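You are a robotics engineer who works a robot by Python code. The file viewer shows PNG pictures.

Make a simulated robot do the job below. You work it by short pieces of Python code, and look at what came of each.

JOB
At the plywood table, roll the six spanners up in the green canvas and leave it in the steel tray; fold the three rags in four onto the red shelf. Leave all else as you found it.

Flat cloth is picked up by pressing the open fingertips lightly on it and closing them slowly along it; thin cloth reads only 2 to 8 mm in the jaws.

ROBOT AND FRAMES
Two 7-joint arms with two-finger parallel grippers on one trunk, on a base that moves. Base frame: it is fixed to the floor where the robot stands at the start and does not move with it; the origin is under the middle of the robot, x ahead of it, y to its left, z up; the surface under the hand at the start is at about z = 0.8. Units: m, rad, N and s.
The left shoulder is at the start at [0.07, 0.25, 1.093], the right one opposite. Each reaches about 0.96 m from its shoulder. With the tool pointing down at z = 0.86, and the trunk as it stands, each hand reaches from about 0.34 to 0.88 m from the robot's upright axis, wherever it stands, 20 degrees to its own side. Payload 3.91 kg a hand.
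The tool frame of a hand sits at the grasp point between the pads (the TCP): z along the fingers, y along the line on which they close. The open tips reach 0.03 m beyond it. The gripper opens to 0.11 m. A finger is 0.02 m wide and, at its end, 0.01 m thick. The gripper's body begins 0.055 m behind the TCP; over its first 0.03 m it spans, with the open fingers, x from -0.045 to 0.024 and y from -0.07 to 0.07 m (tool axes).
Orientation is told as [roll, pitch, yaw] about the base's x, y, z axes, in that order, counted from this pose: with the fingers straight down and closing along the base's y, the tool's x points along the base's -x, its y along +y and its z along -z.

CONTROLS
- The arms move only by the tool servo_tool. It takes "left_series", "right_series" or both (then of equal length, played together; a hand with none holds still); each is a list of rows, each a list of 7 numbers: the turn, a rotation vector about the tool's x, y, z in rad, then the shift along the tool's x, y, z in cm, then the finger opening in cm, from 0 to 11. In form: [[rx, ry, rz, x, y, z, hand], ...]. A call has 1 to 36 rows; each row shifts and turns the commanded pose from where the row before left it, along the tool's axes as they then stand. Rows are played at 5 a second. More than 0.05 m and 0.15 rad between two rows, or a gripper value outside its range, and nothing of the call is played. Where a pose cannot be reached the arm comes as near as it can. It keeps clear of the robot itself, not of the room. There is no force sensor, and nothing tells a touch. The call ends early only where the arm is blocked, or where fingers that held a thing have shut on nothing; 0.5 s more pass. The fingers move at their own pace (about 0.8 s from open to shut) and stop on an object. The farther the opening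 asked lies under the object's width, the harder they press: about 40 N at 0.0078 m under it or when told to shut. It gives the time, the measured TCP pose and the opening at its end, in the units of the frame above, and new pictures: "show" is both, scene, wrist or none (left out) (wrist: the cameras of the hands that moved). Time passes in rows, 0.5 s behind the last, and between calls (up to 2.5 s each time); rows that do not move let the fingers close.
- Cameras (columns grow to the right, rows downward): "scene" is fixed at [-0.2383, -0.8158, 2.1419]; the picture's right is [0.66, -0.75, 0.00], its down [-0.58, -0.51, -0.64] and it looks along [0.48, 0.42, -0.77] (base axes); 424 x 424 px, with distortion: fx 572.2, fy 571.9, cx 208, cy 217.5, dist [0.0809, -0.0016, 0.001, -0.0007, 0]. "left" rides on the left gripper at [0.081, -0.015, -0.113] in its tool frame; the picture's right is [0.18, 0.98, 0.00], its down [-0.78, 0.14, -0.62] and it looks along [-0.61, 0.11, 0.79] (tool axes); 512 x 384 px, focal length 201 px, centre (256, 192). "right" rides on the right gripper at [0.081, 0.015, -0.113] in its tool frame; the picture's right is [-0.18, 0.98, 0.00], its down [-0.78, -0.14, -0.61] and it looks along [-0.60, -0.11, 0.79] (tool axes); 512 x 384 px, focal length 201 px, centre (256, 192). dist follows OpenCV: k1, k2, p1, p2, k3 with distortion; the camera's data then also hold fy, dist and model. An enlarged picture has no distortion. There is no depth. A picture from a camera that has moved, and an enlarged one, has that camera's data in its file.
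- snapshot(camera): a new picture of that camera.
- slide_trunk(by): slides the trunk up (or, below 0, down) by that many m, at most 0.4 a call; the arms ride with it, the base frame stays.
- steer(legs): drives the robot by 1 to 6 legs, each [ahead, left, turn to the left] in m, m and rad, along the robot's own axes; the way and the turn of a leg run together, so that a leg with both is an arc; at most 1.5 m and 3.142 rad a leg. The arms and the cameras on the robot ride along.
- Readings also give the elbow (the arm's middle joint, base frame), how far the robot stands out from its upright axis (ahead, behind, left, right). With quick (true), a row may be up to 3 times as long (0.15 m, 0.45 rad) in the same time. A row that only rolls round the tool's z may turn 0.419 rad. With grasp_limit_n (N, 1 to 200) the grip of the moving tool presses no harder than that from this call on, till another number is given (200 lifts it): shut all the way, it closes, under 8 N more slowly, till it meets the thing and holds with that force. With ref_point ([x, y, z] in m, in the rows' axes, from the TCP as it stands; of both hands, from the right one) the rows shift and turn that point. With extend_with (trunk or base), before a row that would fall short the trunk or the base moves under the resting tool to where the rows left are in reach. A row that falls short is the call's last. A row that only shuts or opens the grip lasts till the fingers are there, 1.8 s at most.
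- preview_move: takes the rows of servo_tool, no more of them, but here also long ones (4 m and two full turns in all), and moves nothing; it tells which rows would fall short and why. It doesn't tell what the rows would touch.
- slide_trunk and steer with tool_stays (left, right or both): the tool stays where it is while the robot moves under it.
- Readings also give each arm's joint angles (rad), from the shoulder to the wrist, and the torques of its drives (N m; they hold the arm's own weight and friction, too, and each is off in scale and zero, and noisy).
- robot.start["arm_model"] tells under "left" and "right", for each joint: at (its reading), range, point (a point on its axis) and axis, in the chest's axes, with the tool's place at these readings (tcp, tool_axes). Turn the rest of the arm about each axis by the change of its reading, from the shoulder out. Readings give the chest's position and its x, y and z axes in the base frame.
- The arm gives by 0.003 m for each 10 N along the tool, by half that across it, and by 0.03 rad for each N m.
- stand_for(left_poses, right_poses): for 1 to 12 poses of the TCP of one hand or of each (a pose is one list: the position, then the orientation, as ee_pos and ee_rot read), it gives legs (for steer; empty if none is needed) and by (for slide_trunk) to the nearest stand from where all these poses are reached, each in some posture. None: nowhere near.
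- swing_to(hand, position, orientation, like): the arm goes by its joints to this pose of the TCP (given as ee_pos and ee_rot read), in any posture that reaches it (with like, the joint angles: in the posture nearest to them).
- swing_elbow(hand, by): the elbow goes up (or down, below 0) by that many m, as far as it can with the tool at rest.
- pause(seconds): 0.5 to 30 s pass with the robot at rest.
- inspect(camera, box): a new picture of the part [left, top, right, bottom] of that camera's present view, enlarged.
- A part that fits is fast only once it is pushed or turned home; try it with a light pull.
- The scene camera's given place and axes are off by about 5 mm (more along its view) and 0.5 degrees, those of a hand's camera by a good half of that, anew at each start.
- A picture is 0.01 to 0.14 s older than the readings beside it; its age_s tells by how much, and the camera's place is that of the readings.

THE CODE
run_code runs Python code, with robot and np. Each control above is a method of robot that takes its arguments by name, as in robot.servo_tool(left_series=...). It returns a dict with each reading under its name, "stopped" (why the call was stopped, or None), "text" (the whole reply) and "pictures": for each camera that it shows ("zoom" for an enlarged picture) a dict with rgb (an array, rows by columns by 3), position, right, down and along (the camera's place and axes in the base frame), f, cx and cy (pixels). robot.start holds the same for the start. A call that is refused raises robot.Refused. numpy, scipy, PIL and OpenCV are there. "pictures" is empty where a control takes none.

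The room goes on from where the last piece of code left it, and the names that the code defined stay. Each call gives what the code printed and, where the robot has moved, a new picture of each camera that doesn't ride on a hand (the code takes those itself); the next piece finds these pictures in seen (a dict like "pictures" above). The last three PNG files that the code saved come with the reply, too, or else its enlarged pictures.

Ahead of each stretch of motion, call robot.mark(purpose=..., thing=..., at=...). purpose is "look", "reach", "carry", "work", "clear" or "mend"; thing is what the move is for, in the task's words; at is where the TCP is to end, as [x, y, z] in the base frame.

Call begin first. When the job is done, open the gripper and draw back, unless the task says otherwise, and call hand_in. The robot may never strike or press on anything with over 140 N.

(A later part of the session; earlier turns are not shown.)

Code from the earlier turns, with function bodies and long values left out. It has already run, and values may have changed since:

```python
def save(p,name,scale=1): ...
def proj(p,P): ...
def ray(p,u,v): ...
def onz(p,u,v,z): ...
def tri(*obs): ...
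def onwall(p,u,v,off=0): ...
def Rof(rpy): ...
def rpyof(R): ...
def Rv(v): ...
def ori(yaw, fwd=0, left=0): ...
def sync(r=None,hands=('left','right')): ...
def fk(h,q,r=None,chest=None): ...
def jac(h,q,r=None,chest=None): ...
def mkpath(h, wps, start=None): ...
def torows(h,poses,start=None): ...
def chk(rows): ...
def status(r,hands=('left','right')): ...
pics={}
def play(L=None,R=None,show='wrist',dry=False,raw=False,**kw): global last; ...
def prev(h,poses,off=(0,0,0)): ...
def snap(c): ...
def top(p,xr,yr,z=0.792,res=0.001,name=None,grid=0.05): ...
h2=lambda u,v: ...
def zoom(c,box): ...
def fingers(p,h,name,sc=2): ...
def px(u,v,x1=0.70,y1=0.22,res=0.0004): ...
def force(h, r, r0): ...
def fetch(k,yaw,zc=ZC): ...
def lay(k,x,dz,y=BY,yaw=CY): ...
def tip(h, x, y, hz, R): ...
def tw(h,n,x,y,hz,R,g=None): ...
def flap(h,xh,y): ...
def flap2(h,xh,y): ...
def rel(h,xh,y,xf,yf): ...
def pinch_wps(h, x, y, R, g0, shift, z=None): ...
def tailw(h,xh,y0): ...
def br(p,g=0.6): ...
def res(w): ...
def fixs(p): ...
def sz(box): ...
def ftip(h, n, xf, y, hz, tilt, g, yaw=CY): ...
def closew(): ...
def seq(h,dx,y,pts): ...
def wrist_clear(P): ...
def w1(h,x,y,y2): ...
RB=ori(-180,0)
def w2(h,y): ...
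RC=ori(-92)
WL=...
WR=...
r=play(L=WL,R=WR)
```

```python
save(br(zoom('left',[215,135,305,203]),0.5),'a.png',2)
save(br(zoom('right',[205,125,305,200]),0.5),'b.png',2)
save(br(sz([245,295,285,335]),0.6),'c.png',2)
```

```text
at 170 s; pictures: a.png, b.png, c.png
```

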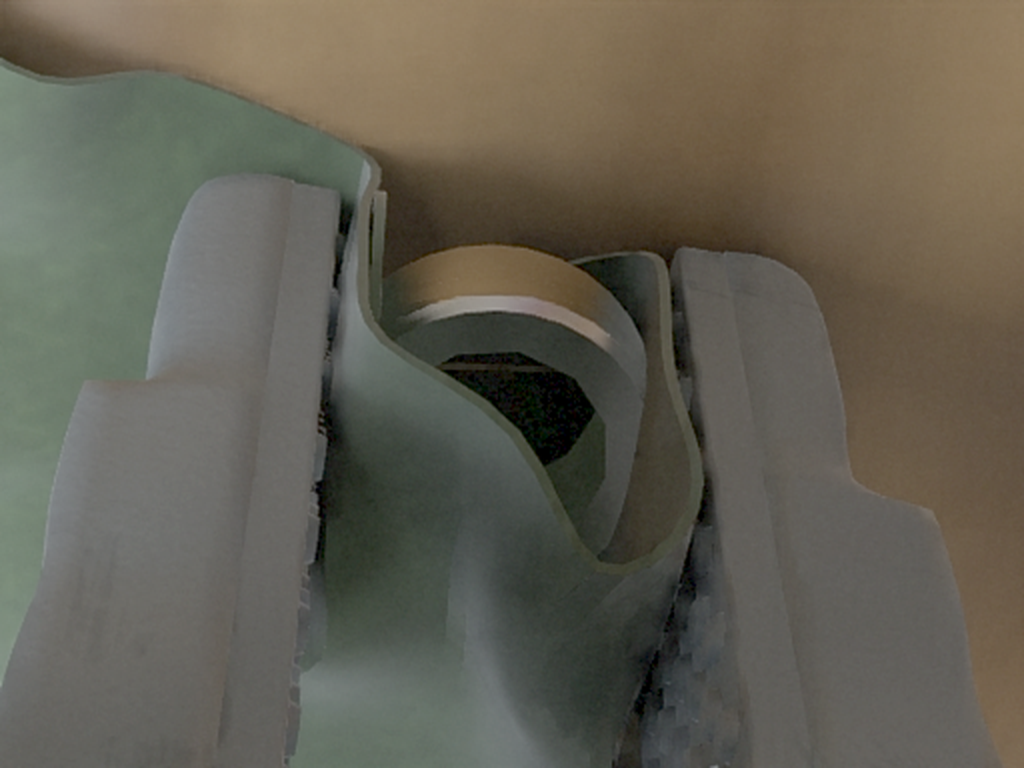

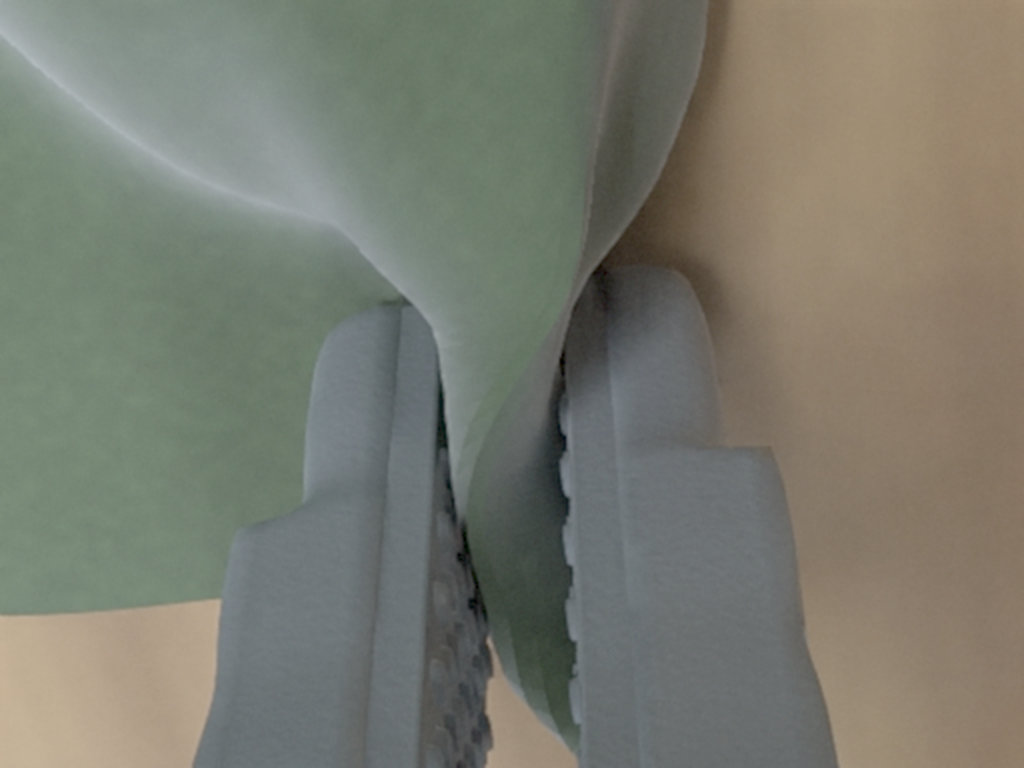

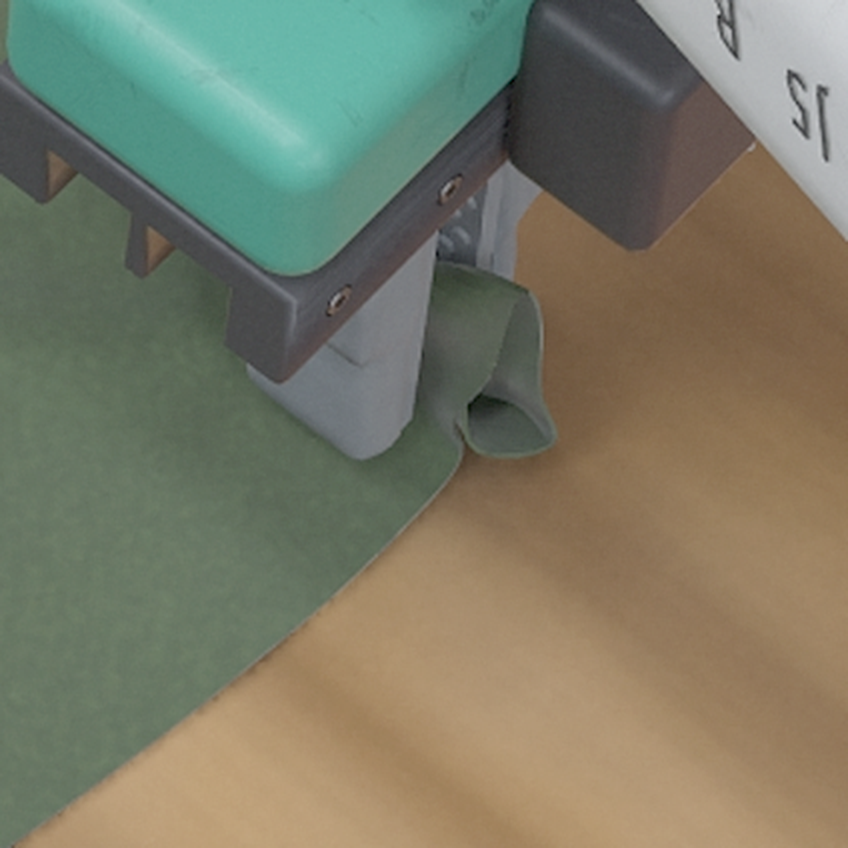

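```python
def both(pts,yl=-0.178,yr=-0.397,dx=-0.01,yaw=-92):
    return ([tw('left',n,x,yl,hz,ori(yaw,t)) for n,x,hz,t in pts],[tw('right',n,x+dx,yr,hz,ori(yaw,t)) for n,x,hz,t in pts])
WL,WR=both([(4,0.485,0.045,2)])
robot.mark(purpose='work',thing='roll the spanners up in the green canvas',at=[0.55,-0.178,1.02])
r=play(L=WL,R=WR)
print(r['left_finger_gap'],r['right_finger_gap'])
save(br(zoom('left',[170,100,370,250]),0.55),'a.png',2);save(br(pics['right']),'b.png',2)
save(br(sz([150,220,300,370]),0.75),'c.png',2.4)
```

```text
left pos [0.4838, -0.1785, 0.8774] err mm [-0.2 -0.5 -0.8] rot err [ 0.002 -0.    -0.002] gap 0.0225 elbow [0.338, 0.1611, 1.1341] q [1.691, 0.382, -1.787, 1.651, 1.632, -1.382, -0.351]
right pos [0.4739, -0.3976, 0.8742] err mm [-0.1 -0.6 -0.5] rot err [0.002 0.004 0.003] gap 0.0034 elbow [0.278, -0.6962, 1.1852] q [1.883, 0.646, -2.053, 1.81, -1.421, 1.218, -0.456]
0.0225 0.0034
at 171 s; pictures: scene, a.png, b.png, c.png
```

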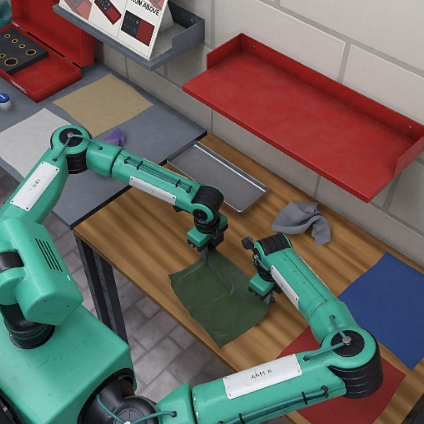

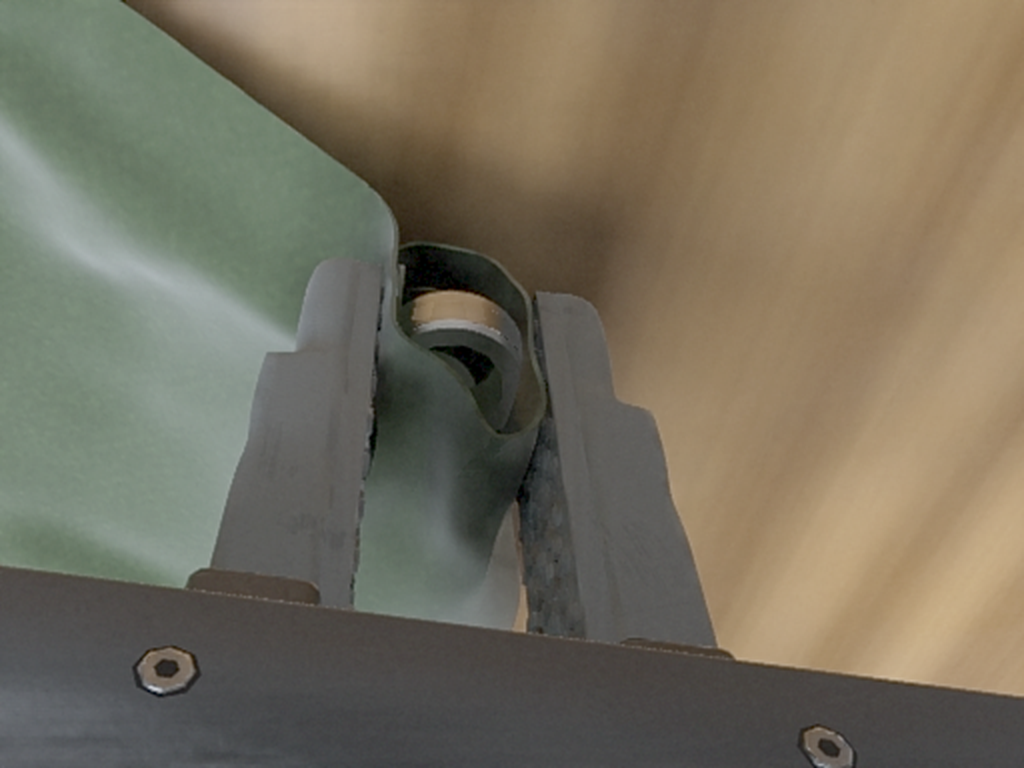

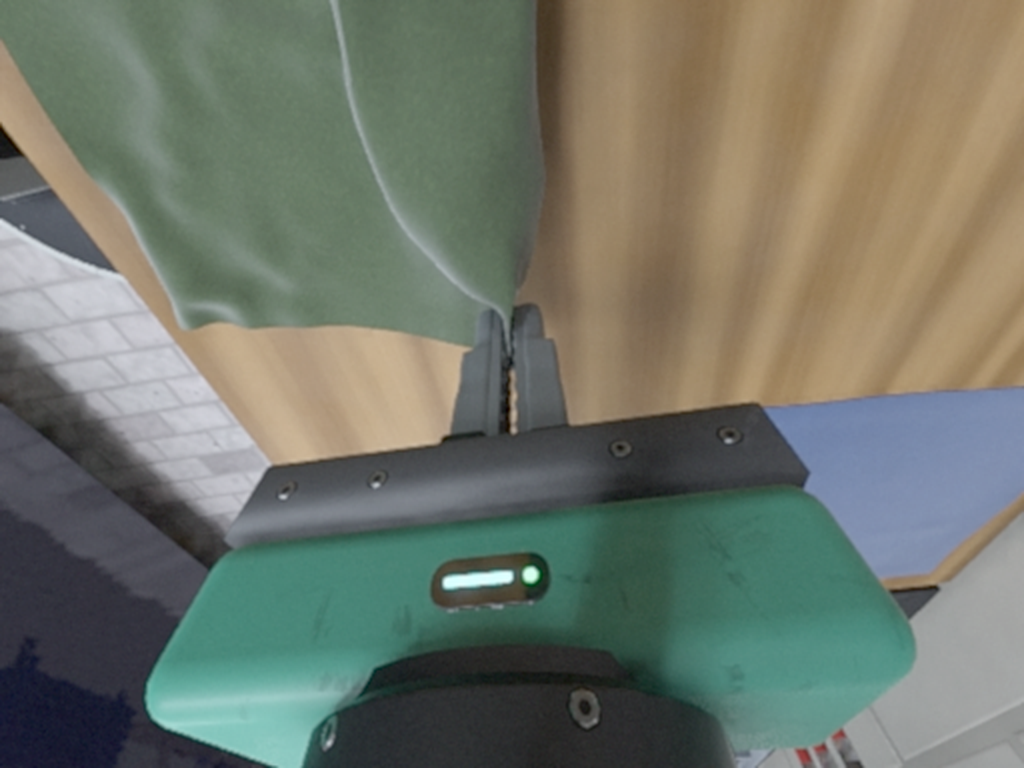

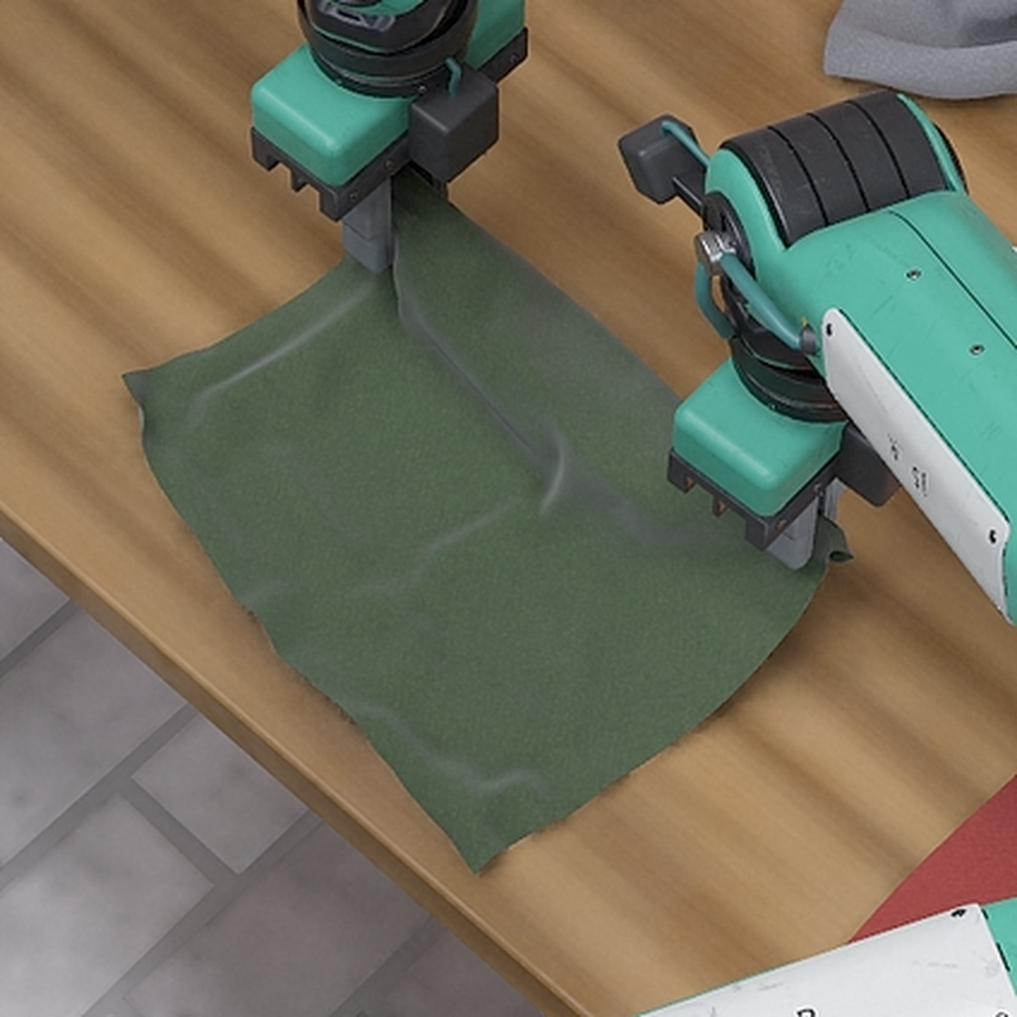

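```python
WL,WR=both([(4,0.515,0.095,8)],yl=-0.177,yr=-0.398)
r=play(L=WL,R=WR)
assert r['left_finger_gap']>0.002 and r['right_finger_gap']>0.002
save(br(zoom('left',[170,100,370,250]),0.55),'a.png',2);save(br(pics['right']),'b.png',2)
save(br(sz([160,205,310,355]),0.75),'c.png',2.4)
```

```text
left pos [0.5108, -0.1773, 0.9274] err mm [-0.  -0.3 -0.5] rot err [-0.002 -0.001 -0.002] gap 0.0223 elbow [0.334, 0.1619, 1.162] q [1.763, 0.384, -1.761, 1.63, 1.606, -1.395, -0.368]
right pos [0.5008, -0.3992, 0.9246] err mm [-0.  -1.2  0.2] rot err [ 0.     0.004 -0.006] gap 0.0034 elbow [0.2701, -0.6969, 1.2061] q [1.946, 0.649, -2.016, 1.787, -1.447, 1.241, -0.456]
at 173 s; pictures: scene, a.png, b.png, c.png
```

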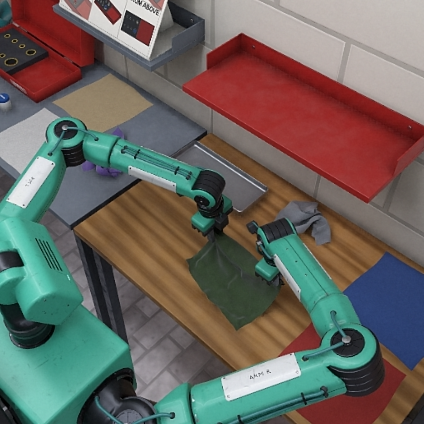

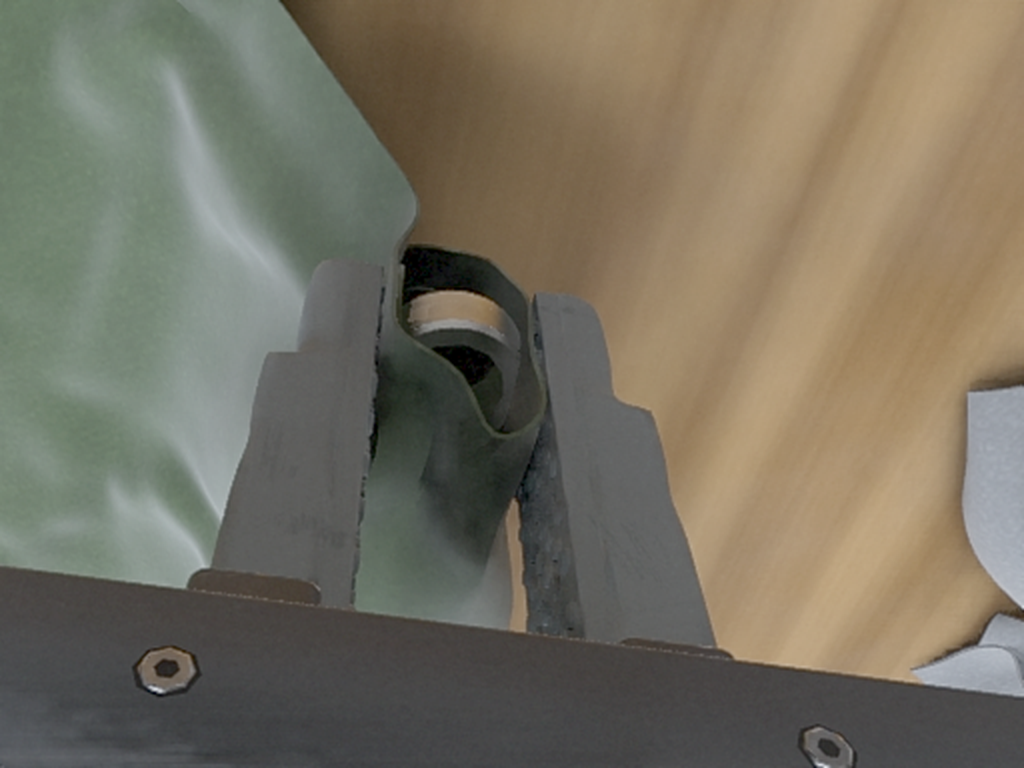

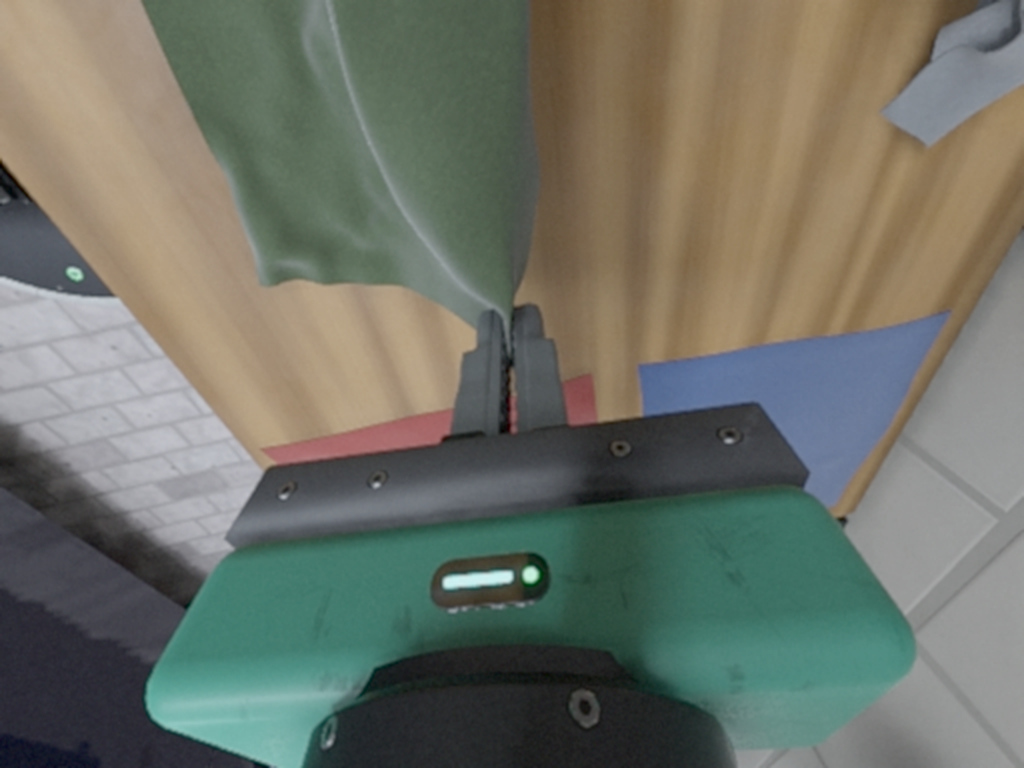

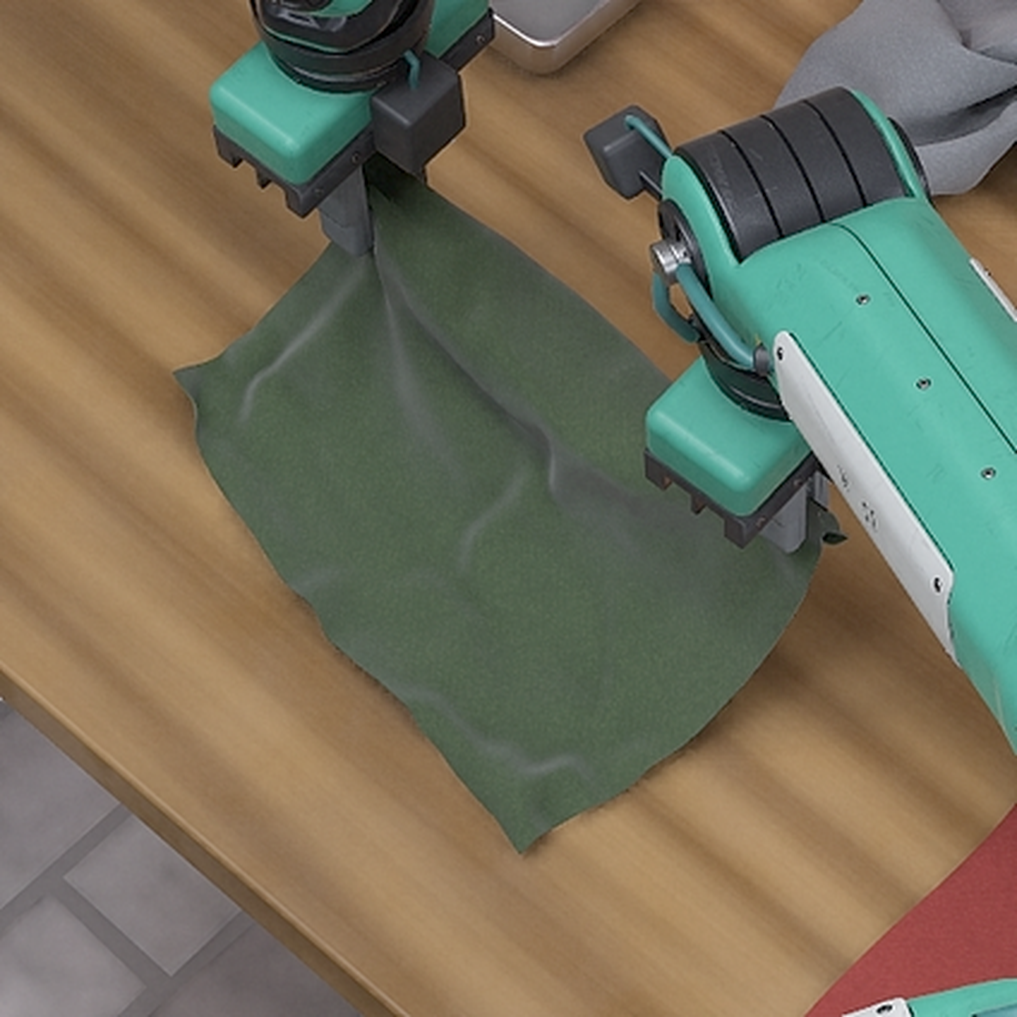

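```python
WL,WR=both([(4,0.555,0.175,16),(3,0.585,0.208,22),(3,0.572,0.172,22),(4,0.52,0.122,16),(4,0.455,0.078,8),(3,0.42,0.055,0)],yl=-0.177,yr=-0.398)
print(wrist_clear(mkpath('left',WL)),wrist_clear(mkpath('right',WR)))
r=play(L=WL,R=WR,dry=True)
assert 'every row' in r['text']
r=play(L=WL,R=WR)
save(br(pics['left']),'a.png',2);save(br(pics['right']),'b.png',2)
save(br(sz([160,205,310,355]),0.75),'c.png',2.4)
```

```text
0.043 0.054
21 {'left_series': (np.float64(0.047), np.float64(2.55)), 'right_series': (np.float64(0.047), np.float64(2.55))}
every row is in reach
left pos [0.4197, -0.178, 0.8872] err mm [-0.3 -1.  -1. ] rot err [ 0.004 -0.    -0.003] gap 0.0223 elbow [0.331, 0.177, 1.145] q [1.719, 0.424, -1.784, 1.838, 1.658, -1.393, -0.215]
right pos [0.4096, -0.3996, 0.8839] err mm [-0.4 -1.6 -0.8] rot err [ 0.003 -0.003 -0.   ] gap 0.0034 elbow [0.258, -0.7191, 1.1951] q [1.93, 0.714, -2.061, 2.004, -1.428, 1.232, -0.337]
at 177 s; pictures: scene, a.png, b.png, c.png
```

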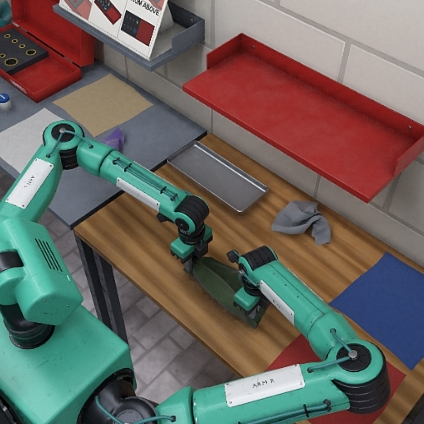

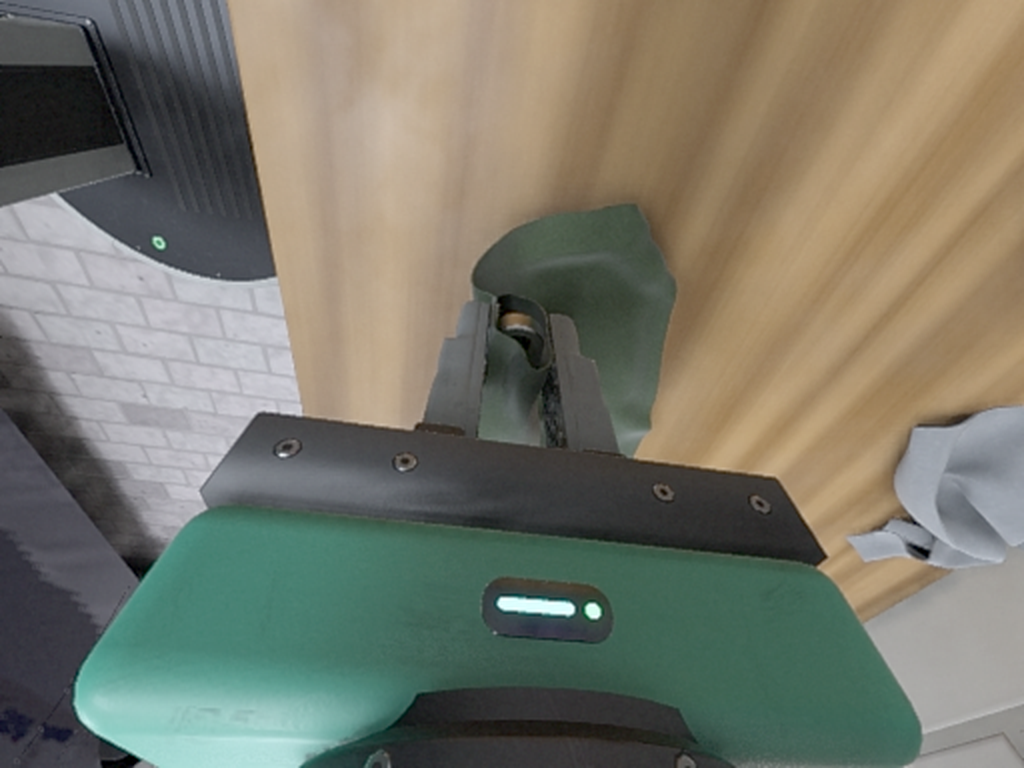

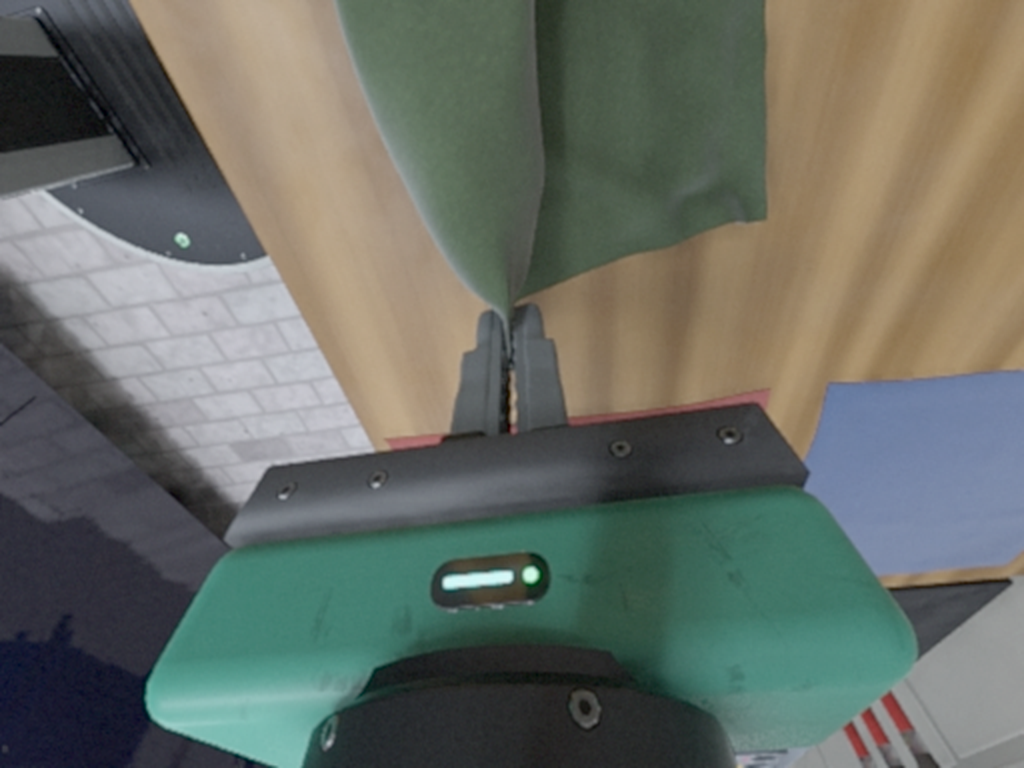

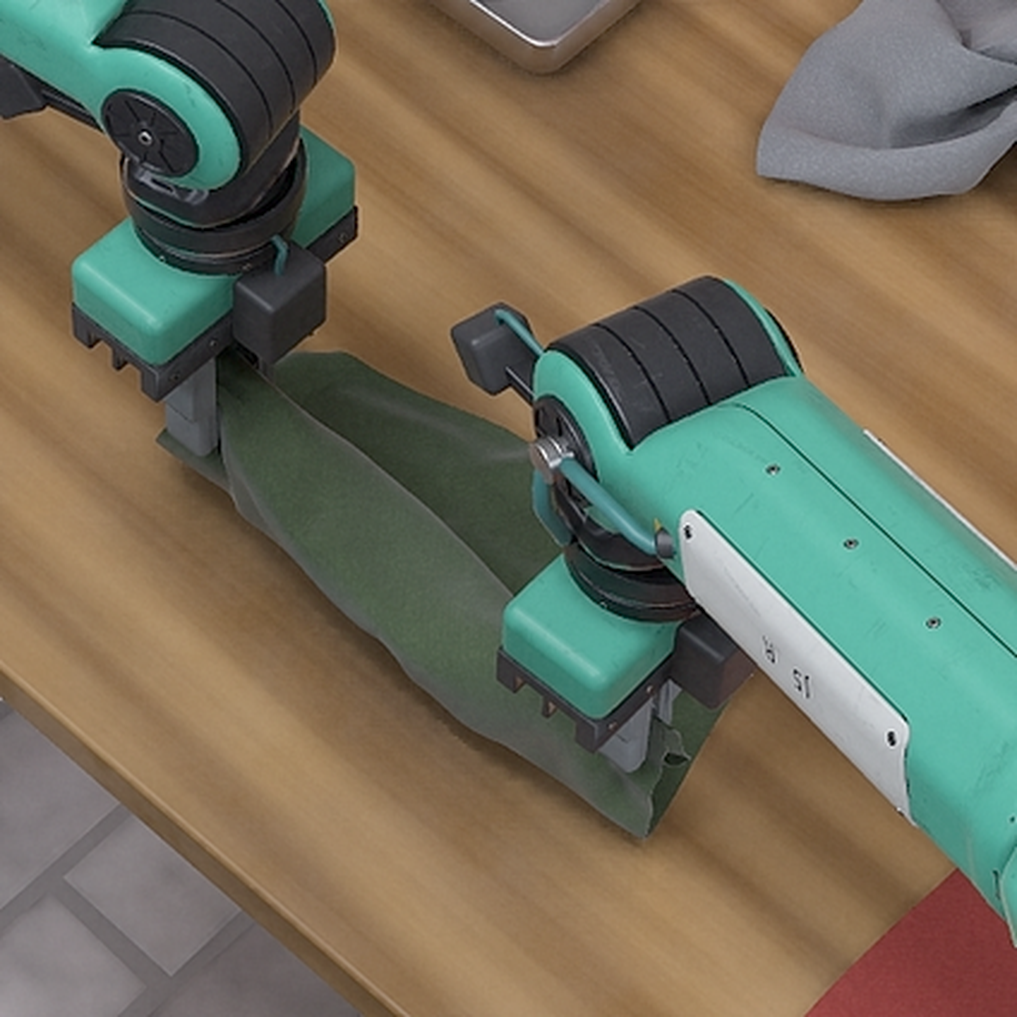

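```python
WL,WR=both([(4,0.397,0.04,-24),(4,0.385,0.026,-46)],yl=-0.177,yr=-0.398)
r=play(L=WL,R=WR,dry=True)
assert 'every row' in r['text']
r=play(L=WL,R=WR)
save(br(pics['left']),'a.png',2);save(br(pics['right']),'b.png',2)
save(br(sz([155,225,295,365]),0.75),'c.png',2.4)
```

```text
8 {'left_series': (np.float64(0.105), np.float64(0.55)), 'right_series': (np.float64(0.105), np.float64(0.55))}
every row is in reach
left pos [0.4063, -0.1774, 0.85] err mm [-0.3 -0.4 -0. ] rot err [0.002 0.    0.003] gap 0.0223 elbow [0.3478, 0.1309, 1.061] q [1.496, 0.305, -1.744, 1.367, 2.236, -1.765, -0.534]
right pos [0.3958, -0.3986, 0.8467] err mm [-0.8 -0.6  0.2] rot err [-0.001  0.     0.   ] gap 0.0034 elbow [0.311, -0.6618, 1.1252] q [1.684, 0.546, -2.039, 1.536, -0.827, 1.686, -0.689]
at 180 s; pictures: scene, a.png, b.png, c.png
```

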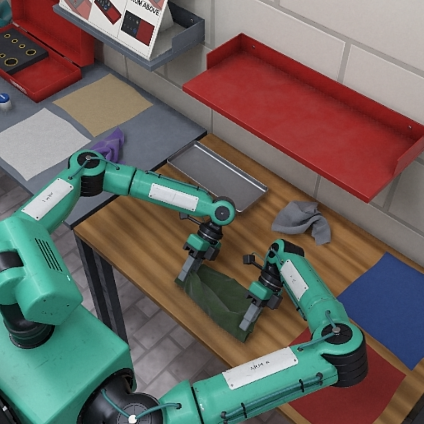

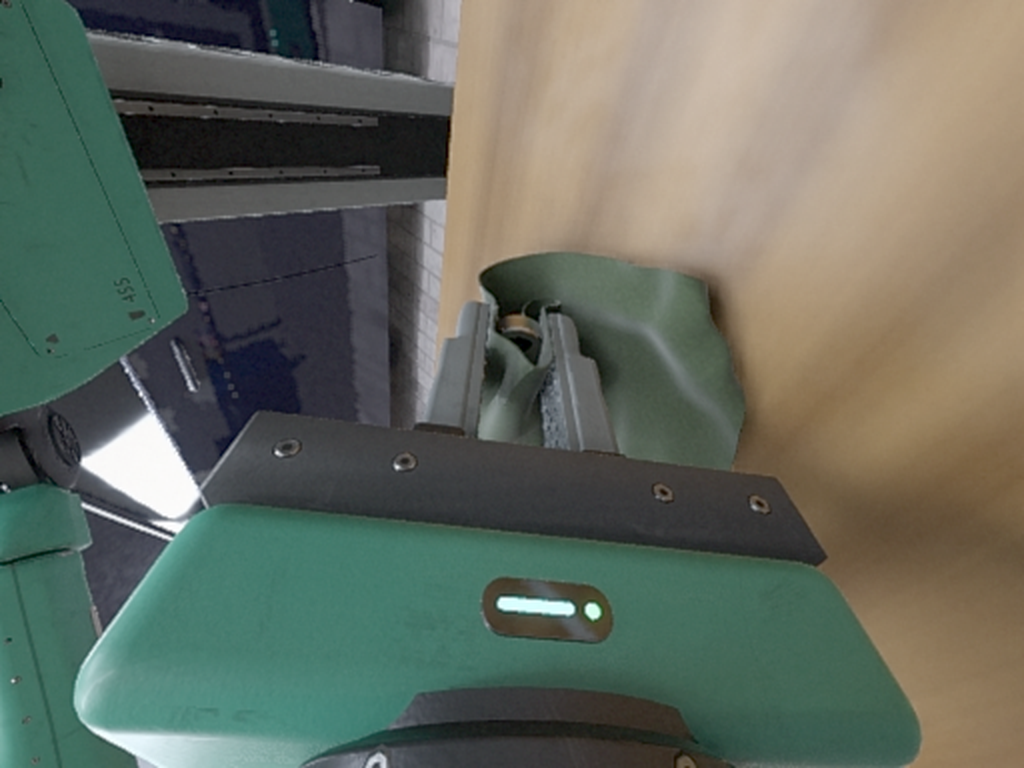

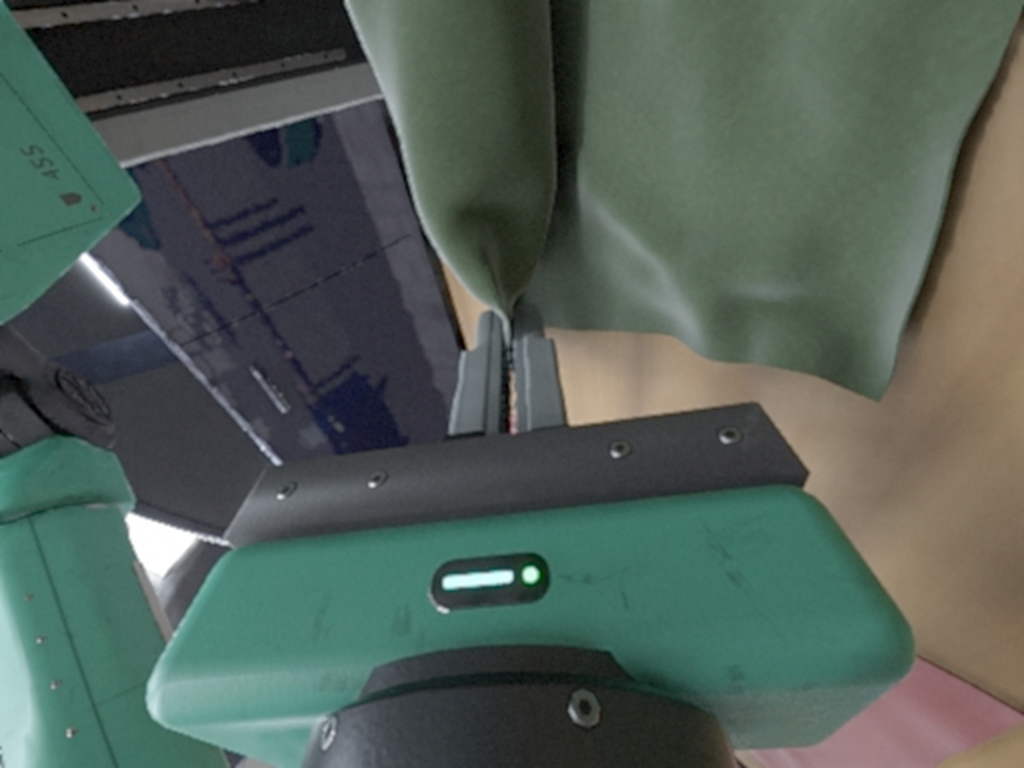

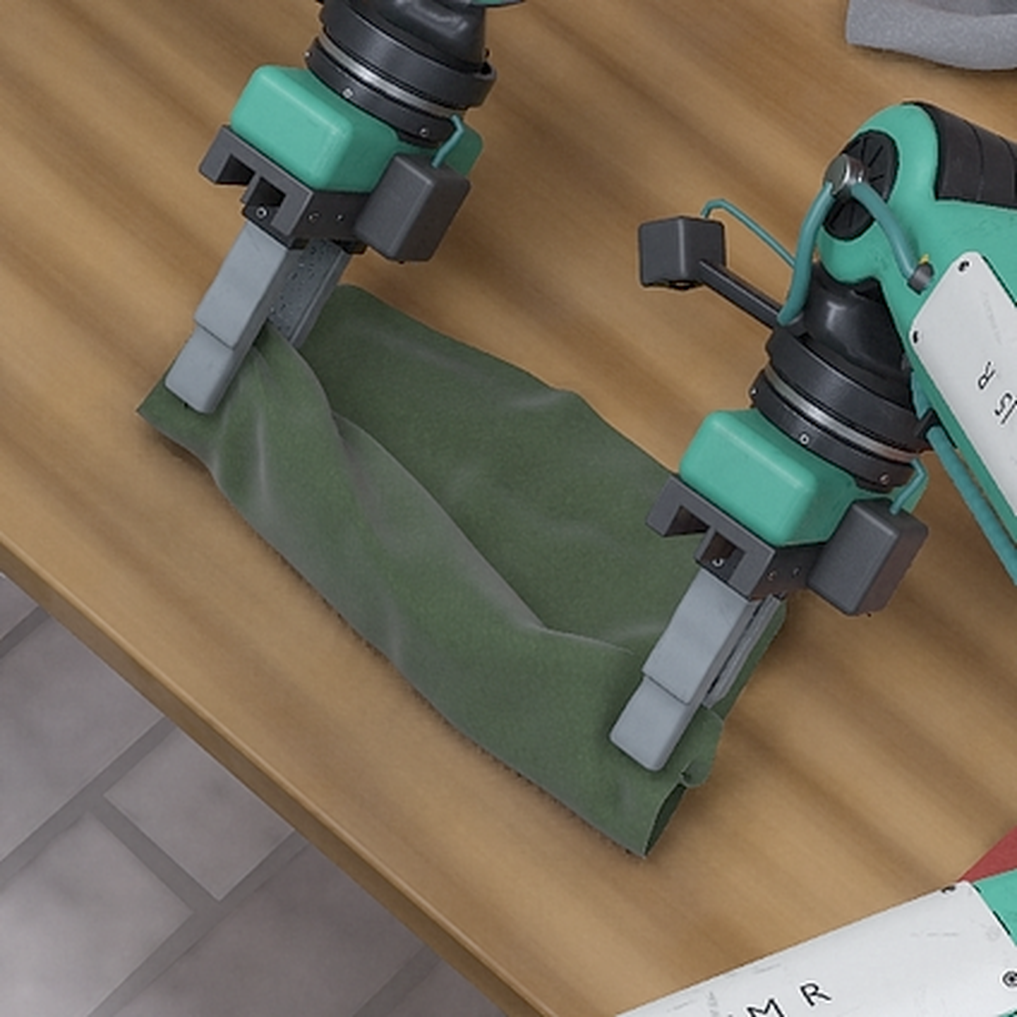

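```python
WL,WR=both([(5,0.42,0.027,-47)],yl=-0.177,yr=-0.398)
r=play(L=WL,R=WR)
save(br(sz([155,225,295,365]),0.75),'a.png',2.4)
Rt=ori(-92,-47)
WL=[tw('left',2,0.423,-0.177,0.027,Rt,0.036),tw('left',3,0.452,-0.172,0.05,ori(-92,-40),0.042),tw('left',5,0.44,-0.145,0.065,ori(-92,-8),0.07)]
WR=[tw('right',2,0.413,-0.398,0.024,Rt,0.022),tw('right',3,0.442,-0.402,0.048,ori(-92,-40),0.03),tw('right',5,0.43,-0.41,0.065,ori(-92,-8),0.06)]
robot.mark(purpose='clear',thing='roll of green canvas',at=list(WL[-1][1]))
r=play(L=WL,R=WR)
save(br(zoom('left',[170,100,370,250]),0.55),'b.png',2)
save(br(sz([165,230,295,360]),0.75),'c.png',2.4)
```

```text
left pos [0.4421, -0.1772, 0.8504] err mm [ 0.2 -0.2 -0.3] rot err [ 0.005 -0.001  0.003] gap 0.0223 elbow [0.3528, 0.11, 1.0569] q [1.487, 0.25, -1.731, 1.204, 2.227, -1.845, -0.611]
right pos [0.4314, -0.3986, 0.8472] err mm [-0.5 -0.6  0. ] rot err [ 0.001 -0.005 -0.002] gap 0.0034 elbow [0.321, -0.6429, 1.117] q [1.662, 0.49, -2.023, 1.386, -0.822, 1.758, -0.752]
left pos [0.4436, -0.1453, 0.8974] err mm [-0.6 -0.3 -0.5] rot err [0.003 0.    0.003] gap 0.0701 elbow [0.324, 0.1931, 1.1419] q [1.714, 0.468, -1.77, 1.717, 1.806, -1.468, -0.389]
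right pos [0.434, -0.4112, 0.8946] err mm [-0.2 -1.2  0.2] rot err [ 0.003 -0.004  0.001] gap 0.0603 elbow [0.2648, -0.7099, 1.1941] q [1.916, 0.689, -2.047, 1.843, -1.253, 1.328, -0.511]
at 184 s; pictures: scene, a.png, b.png, c.png
```

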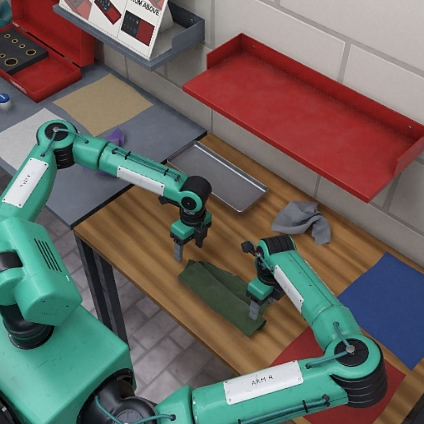

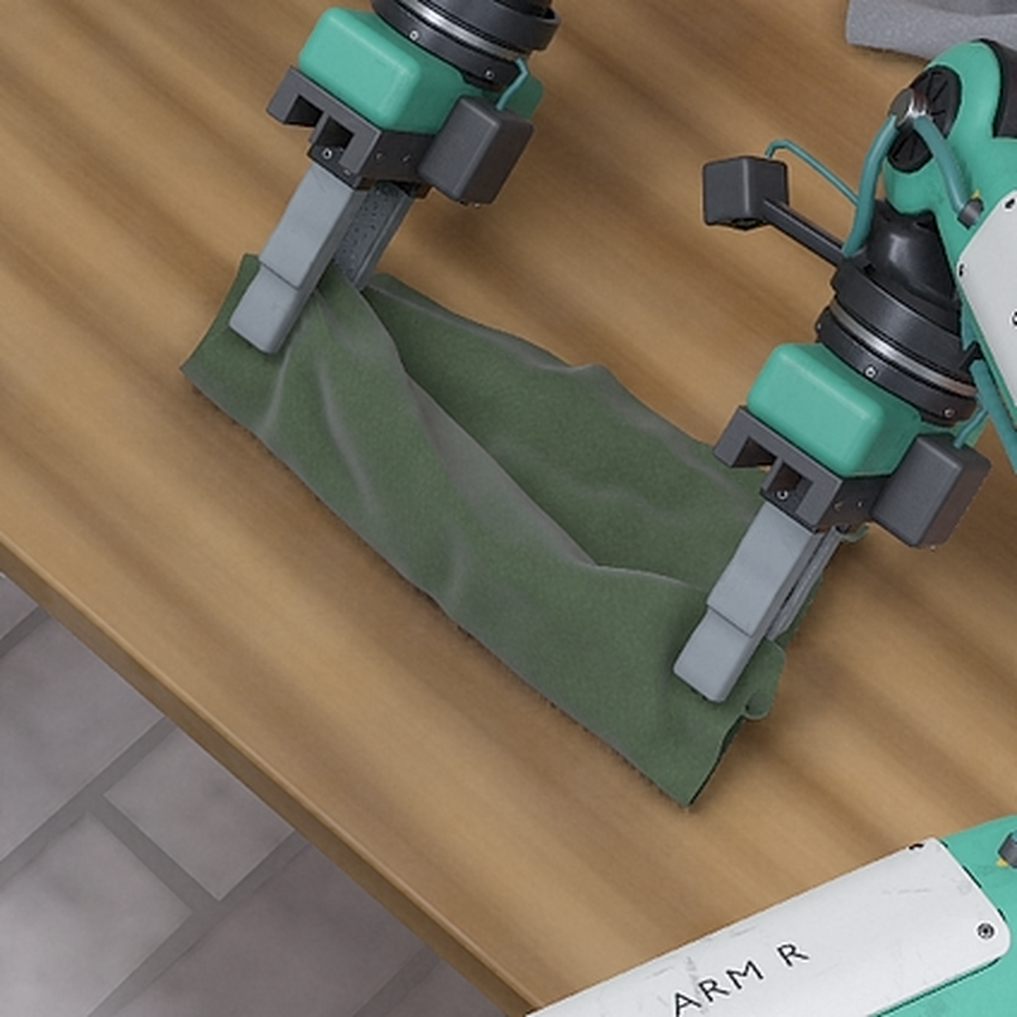

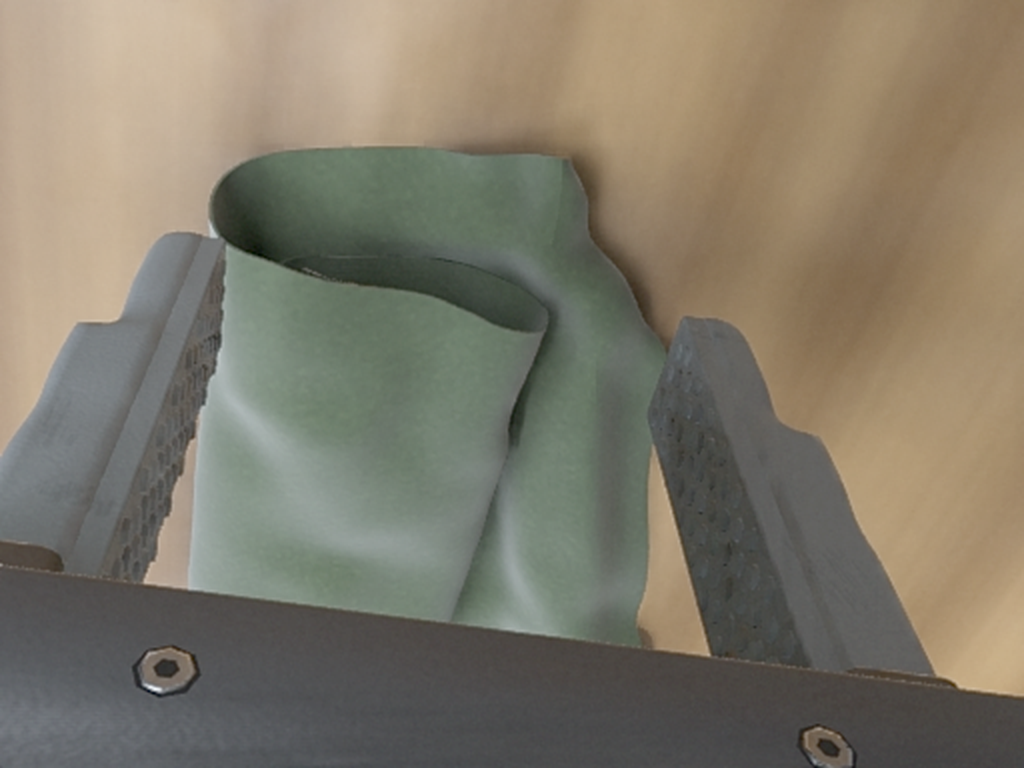

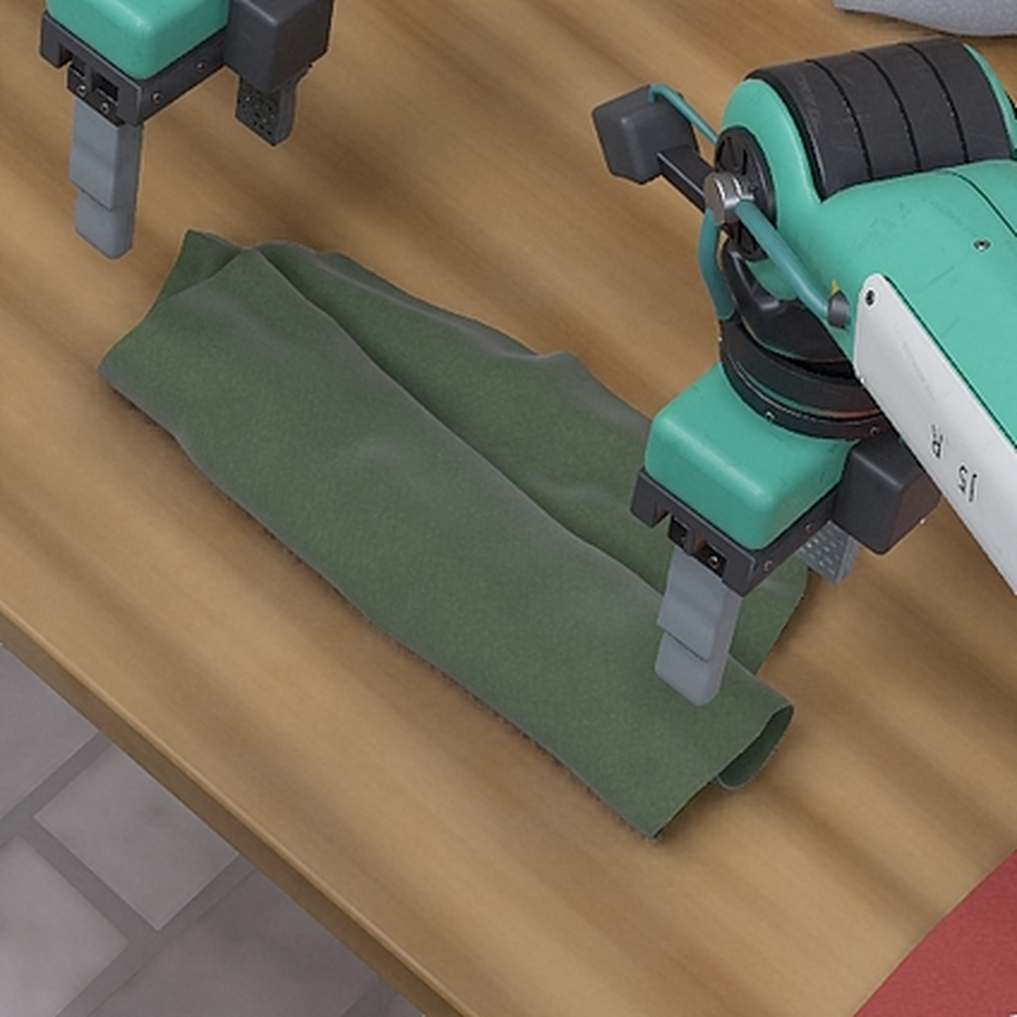

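```python
Zs=sz([165,230,295,360])
top(br(Zs,0.75),(0.35,0.55),(-0.46,-0.12),z=0.815,res=0.0003,name='a.png',grid=0.02);
top(br(pics['right']),(0.35,0.55),(-0.48,-0.26),z=0.808,res=0.00025,name='b.png',grid=0.02);
top(br(pics['left']),(0.35,0.55),(-0.30,-0.10),z=0.81,res=0.00025,name='c.png',grid=0.02);
```

```text
at 184 s; pictures: a.png, b.png, c.png
```

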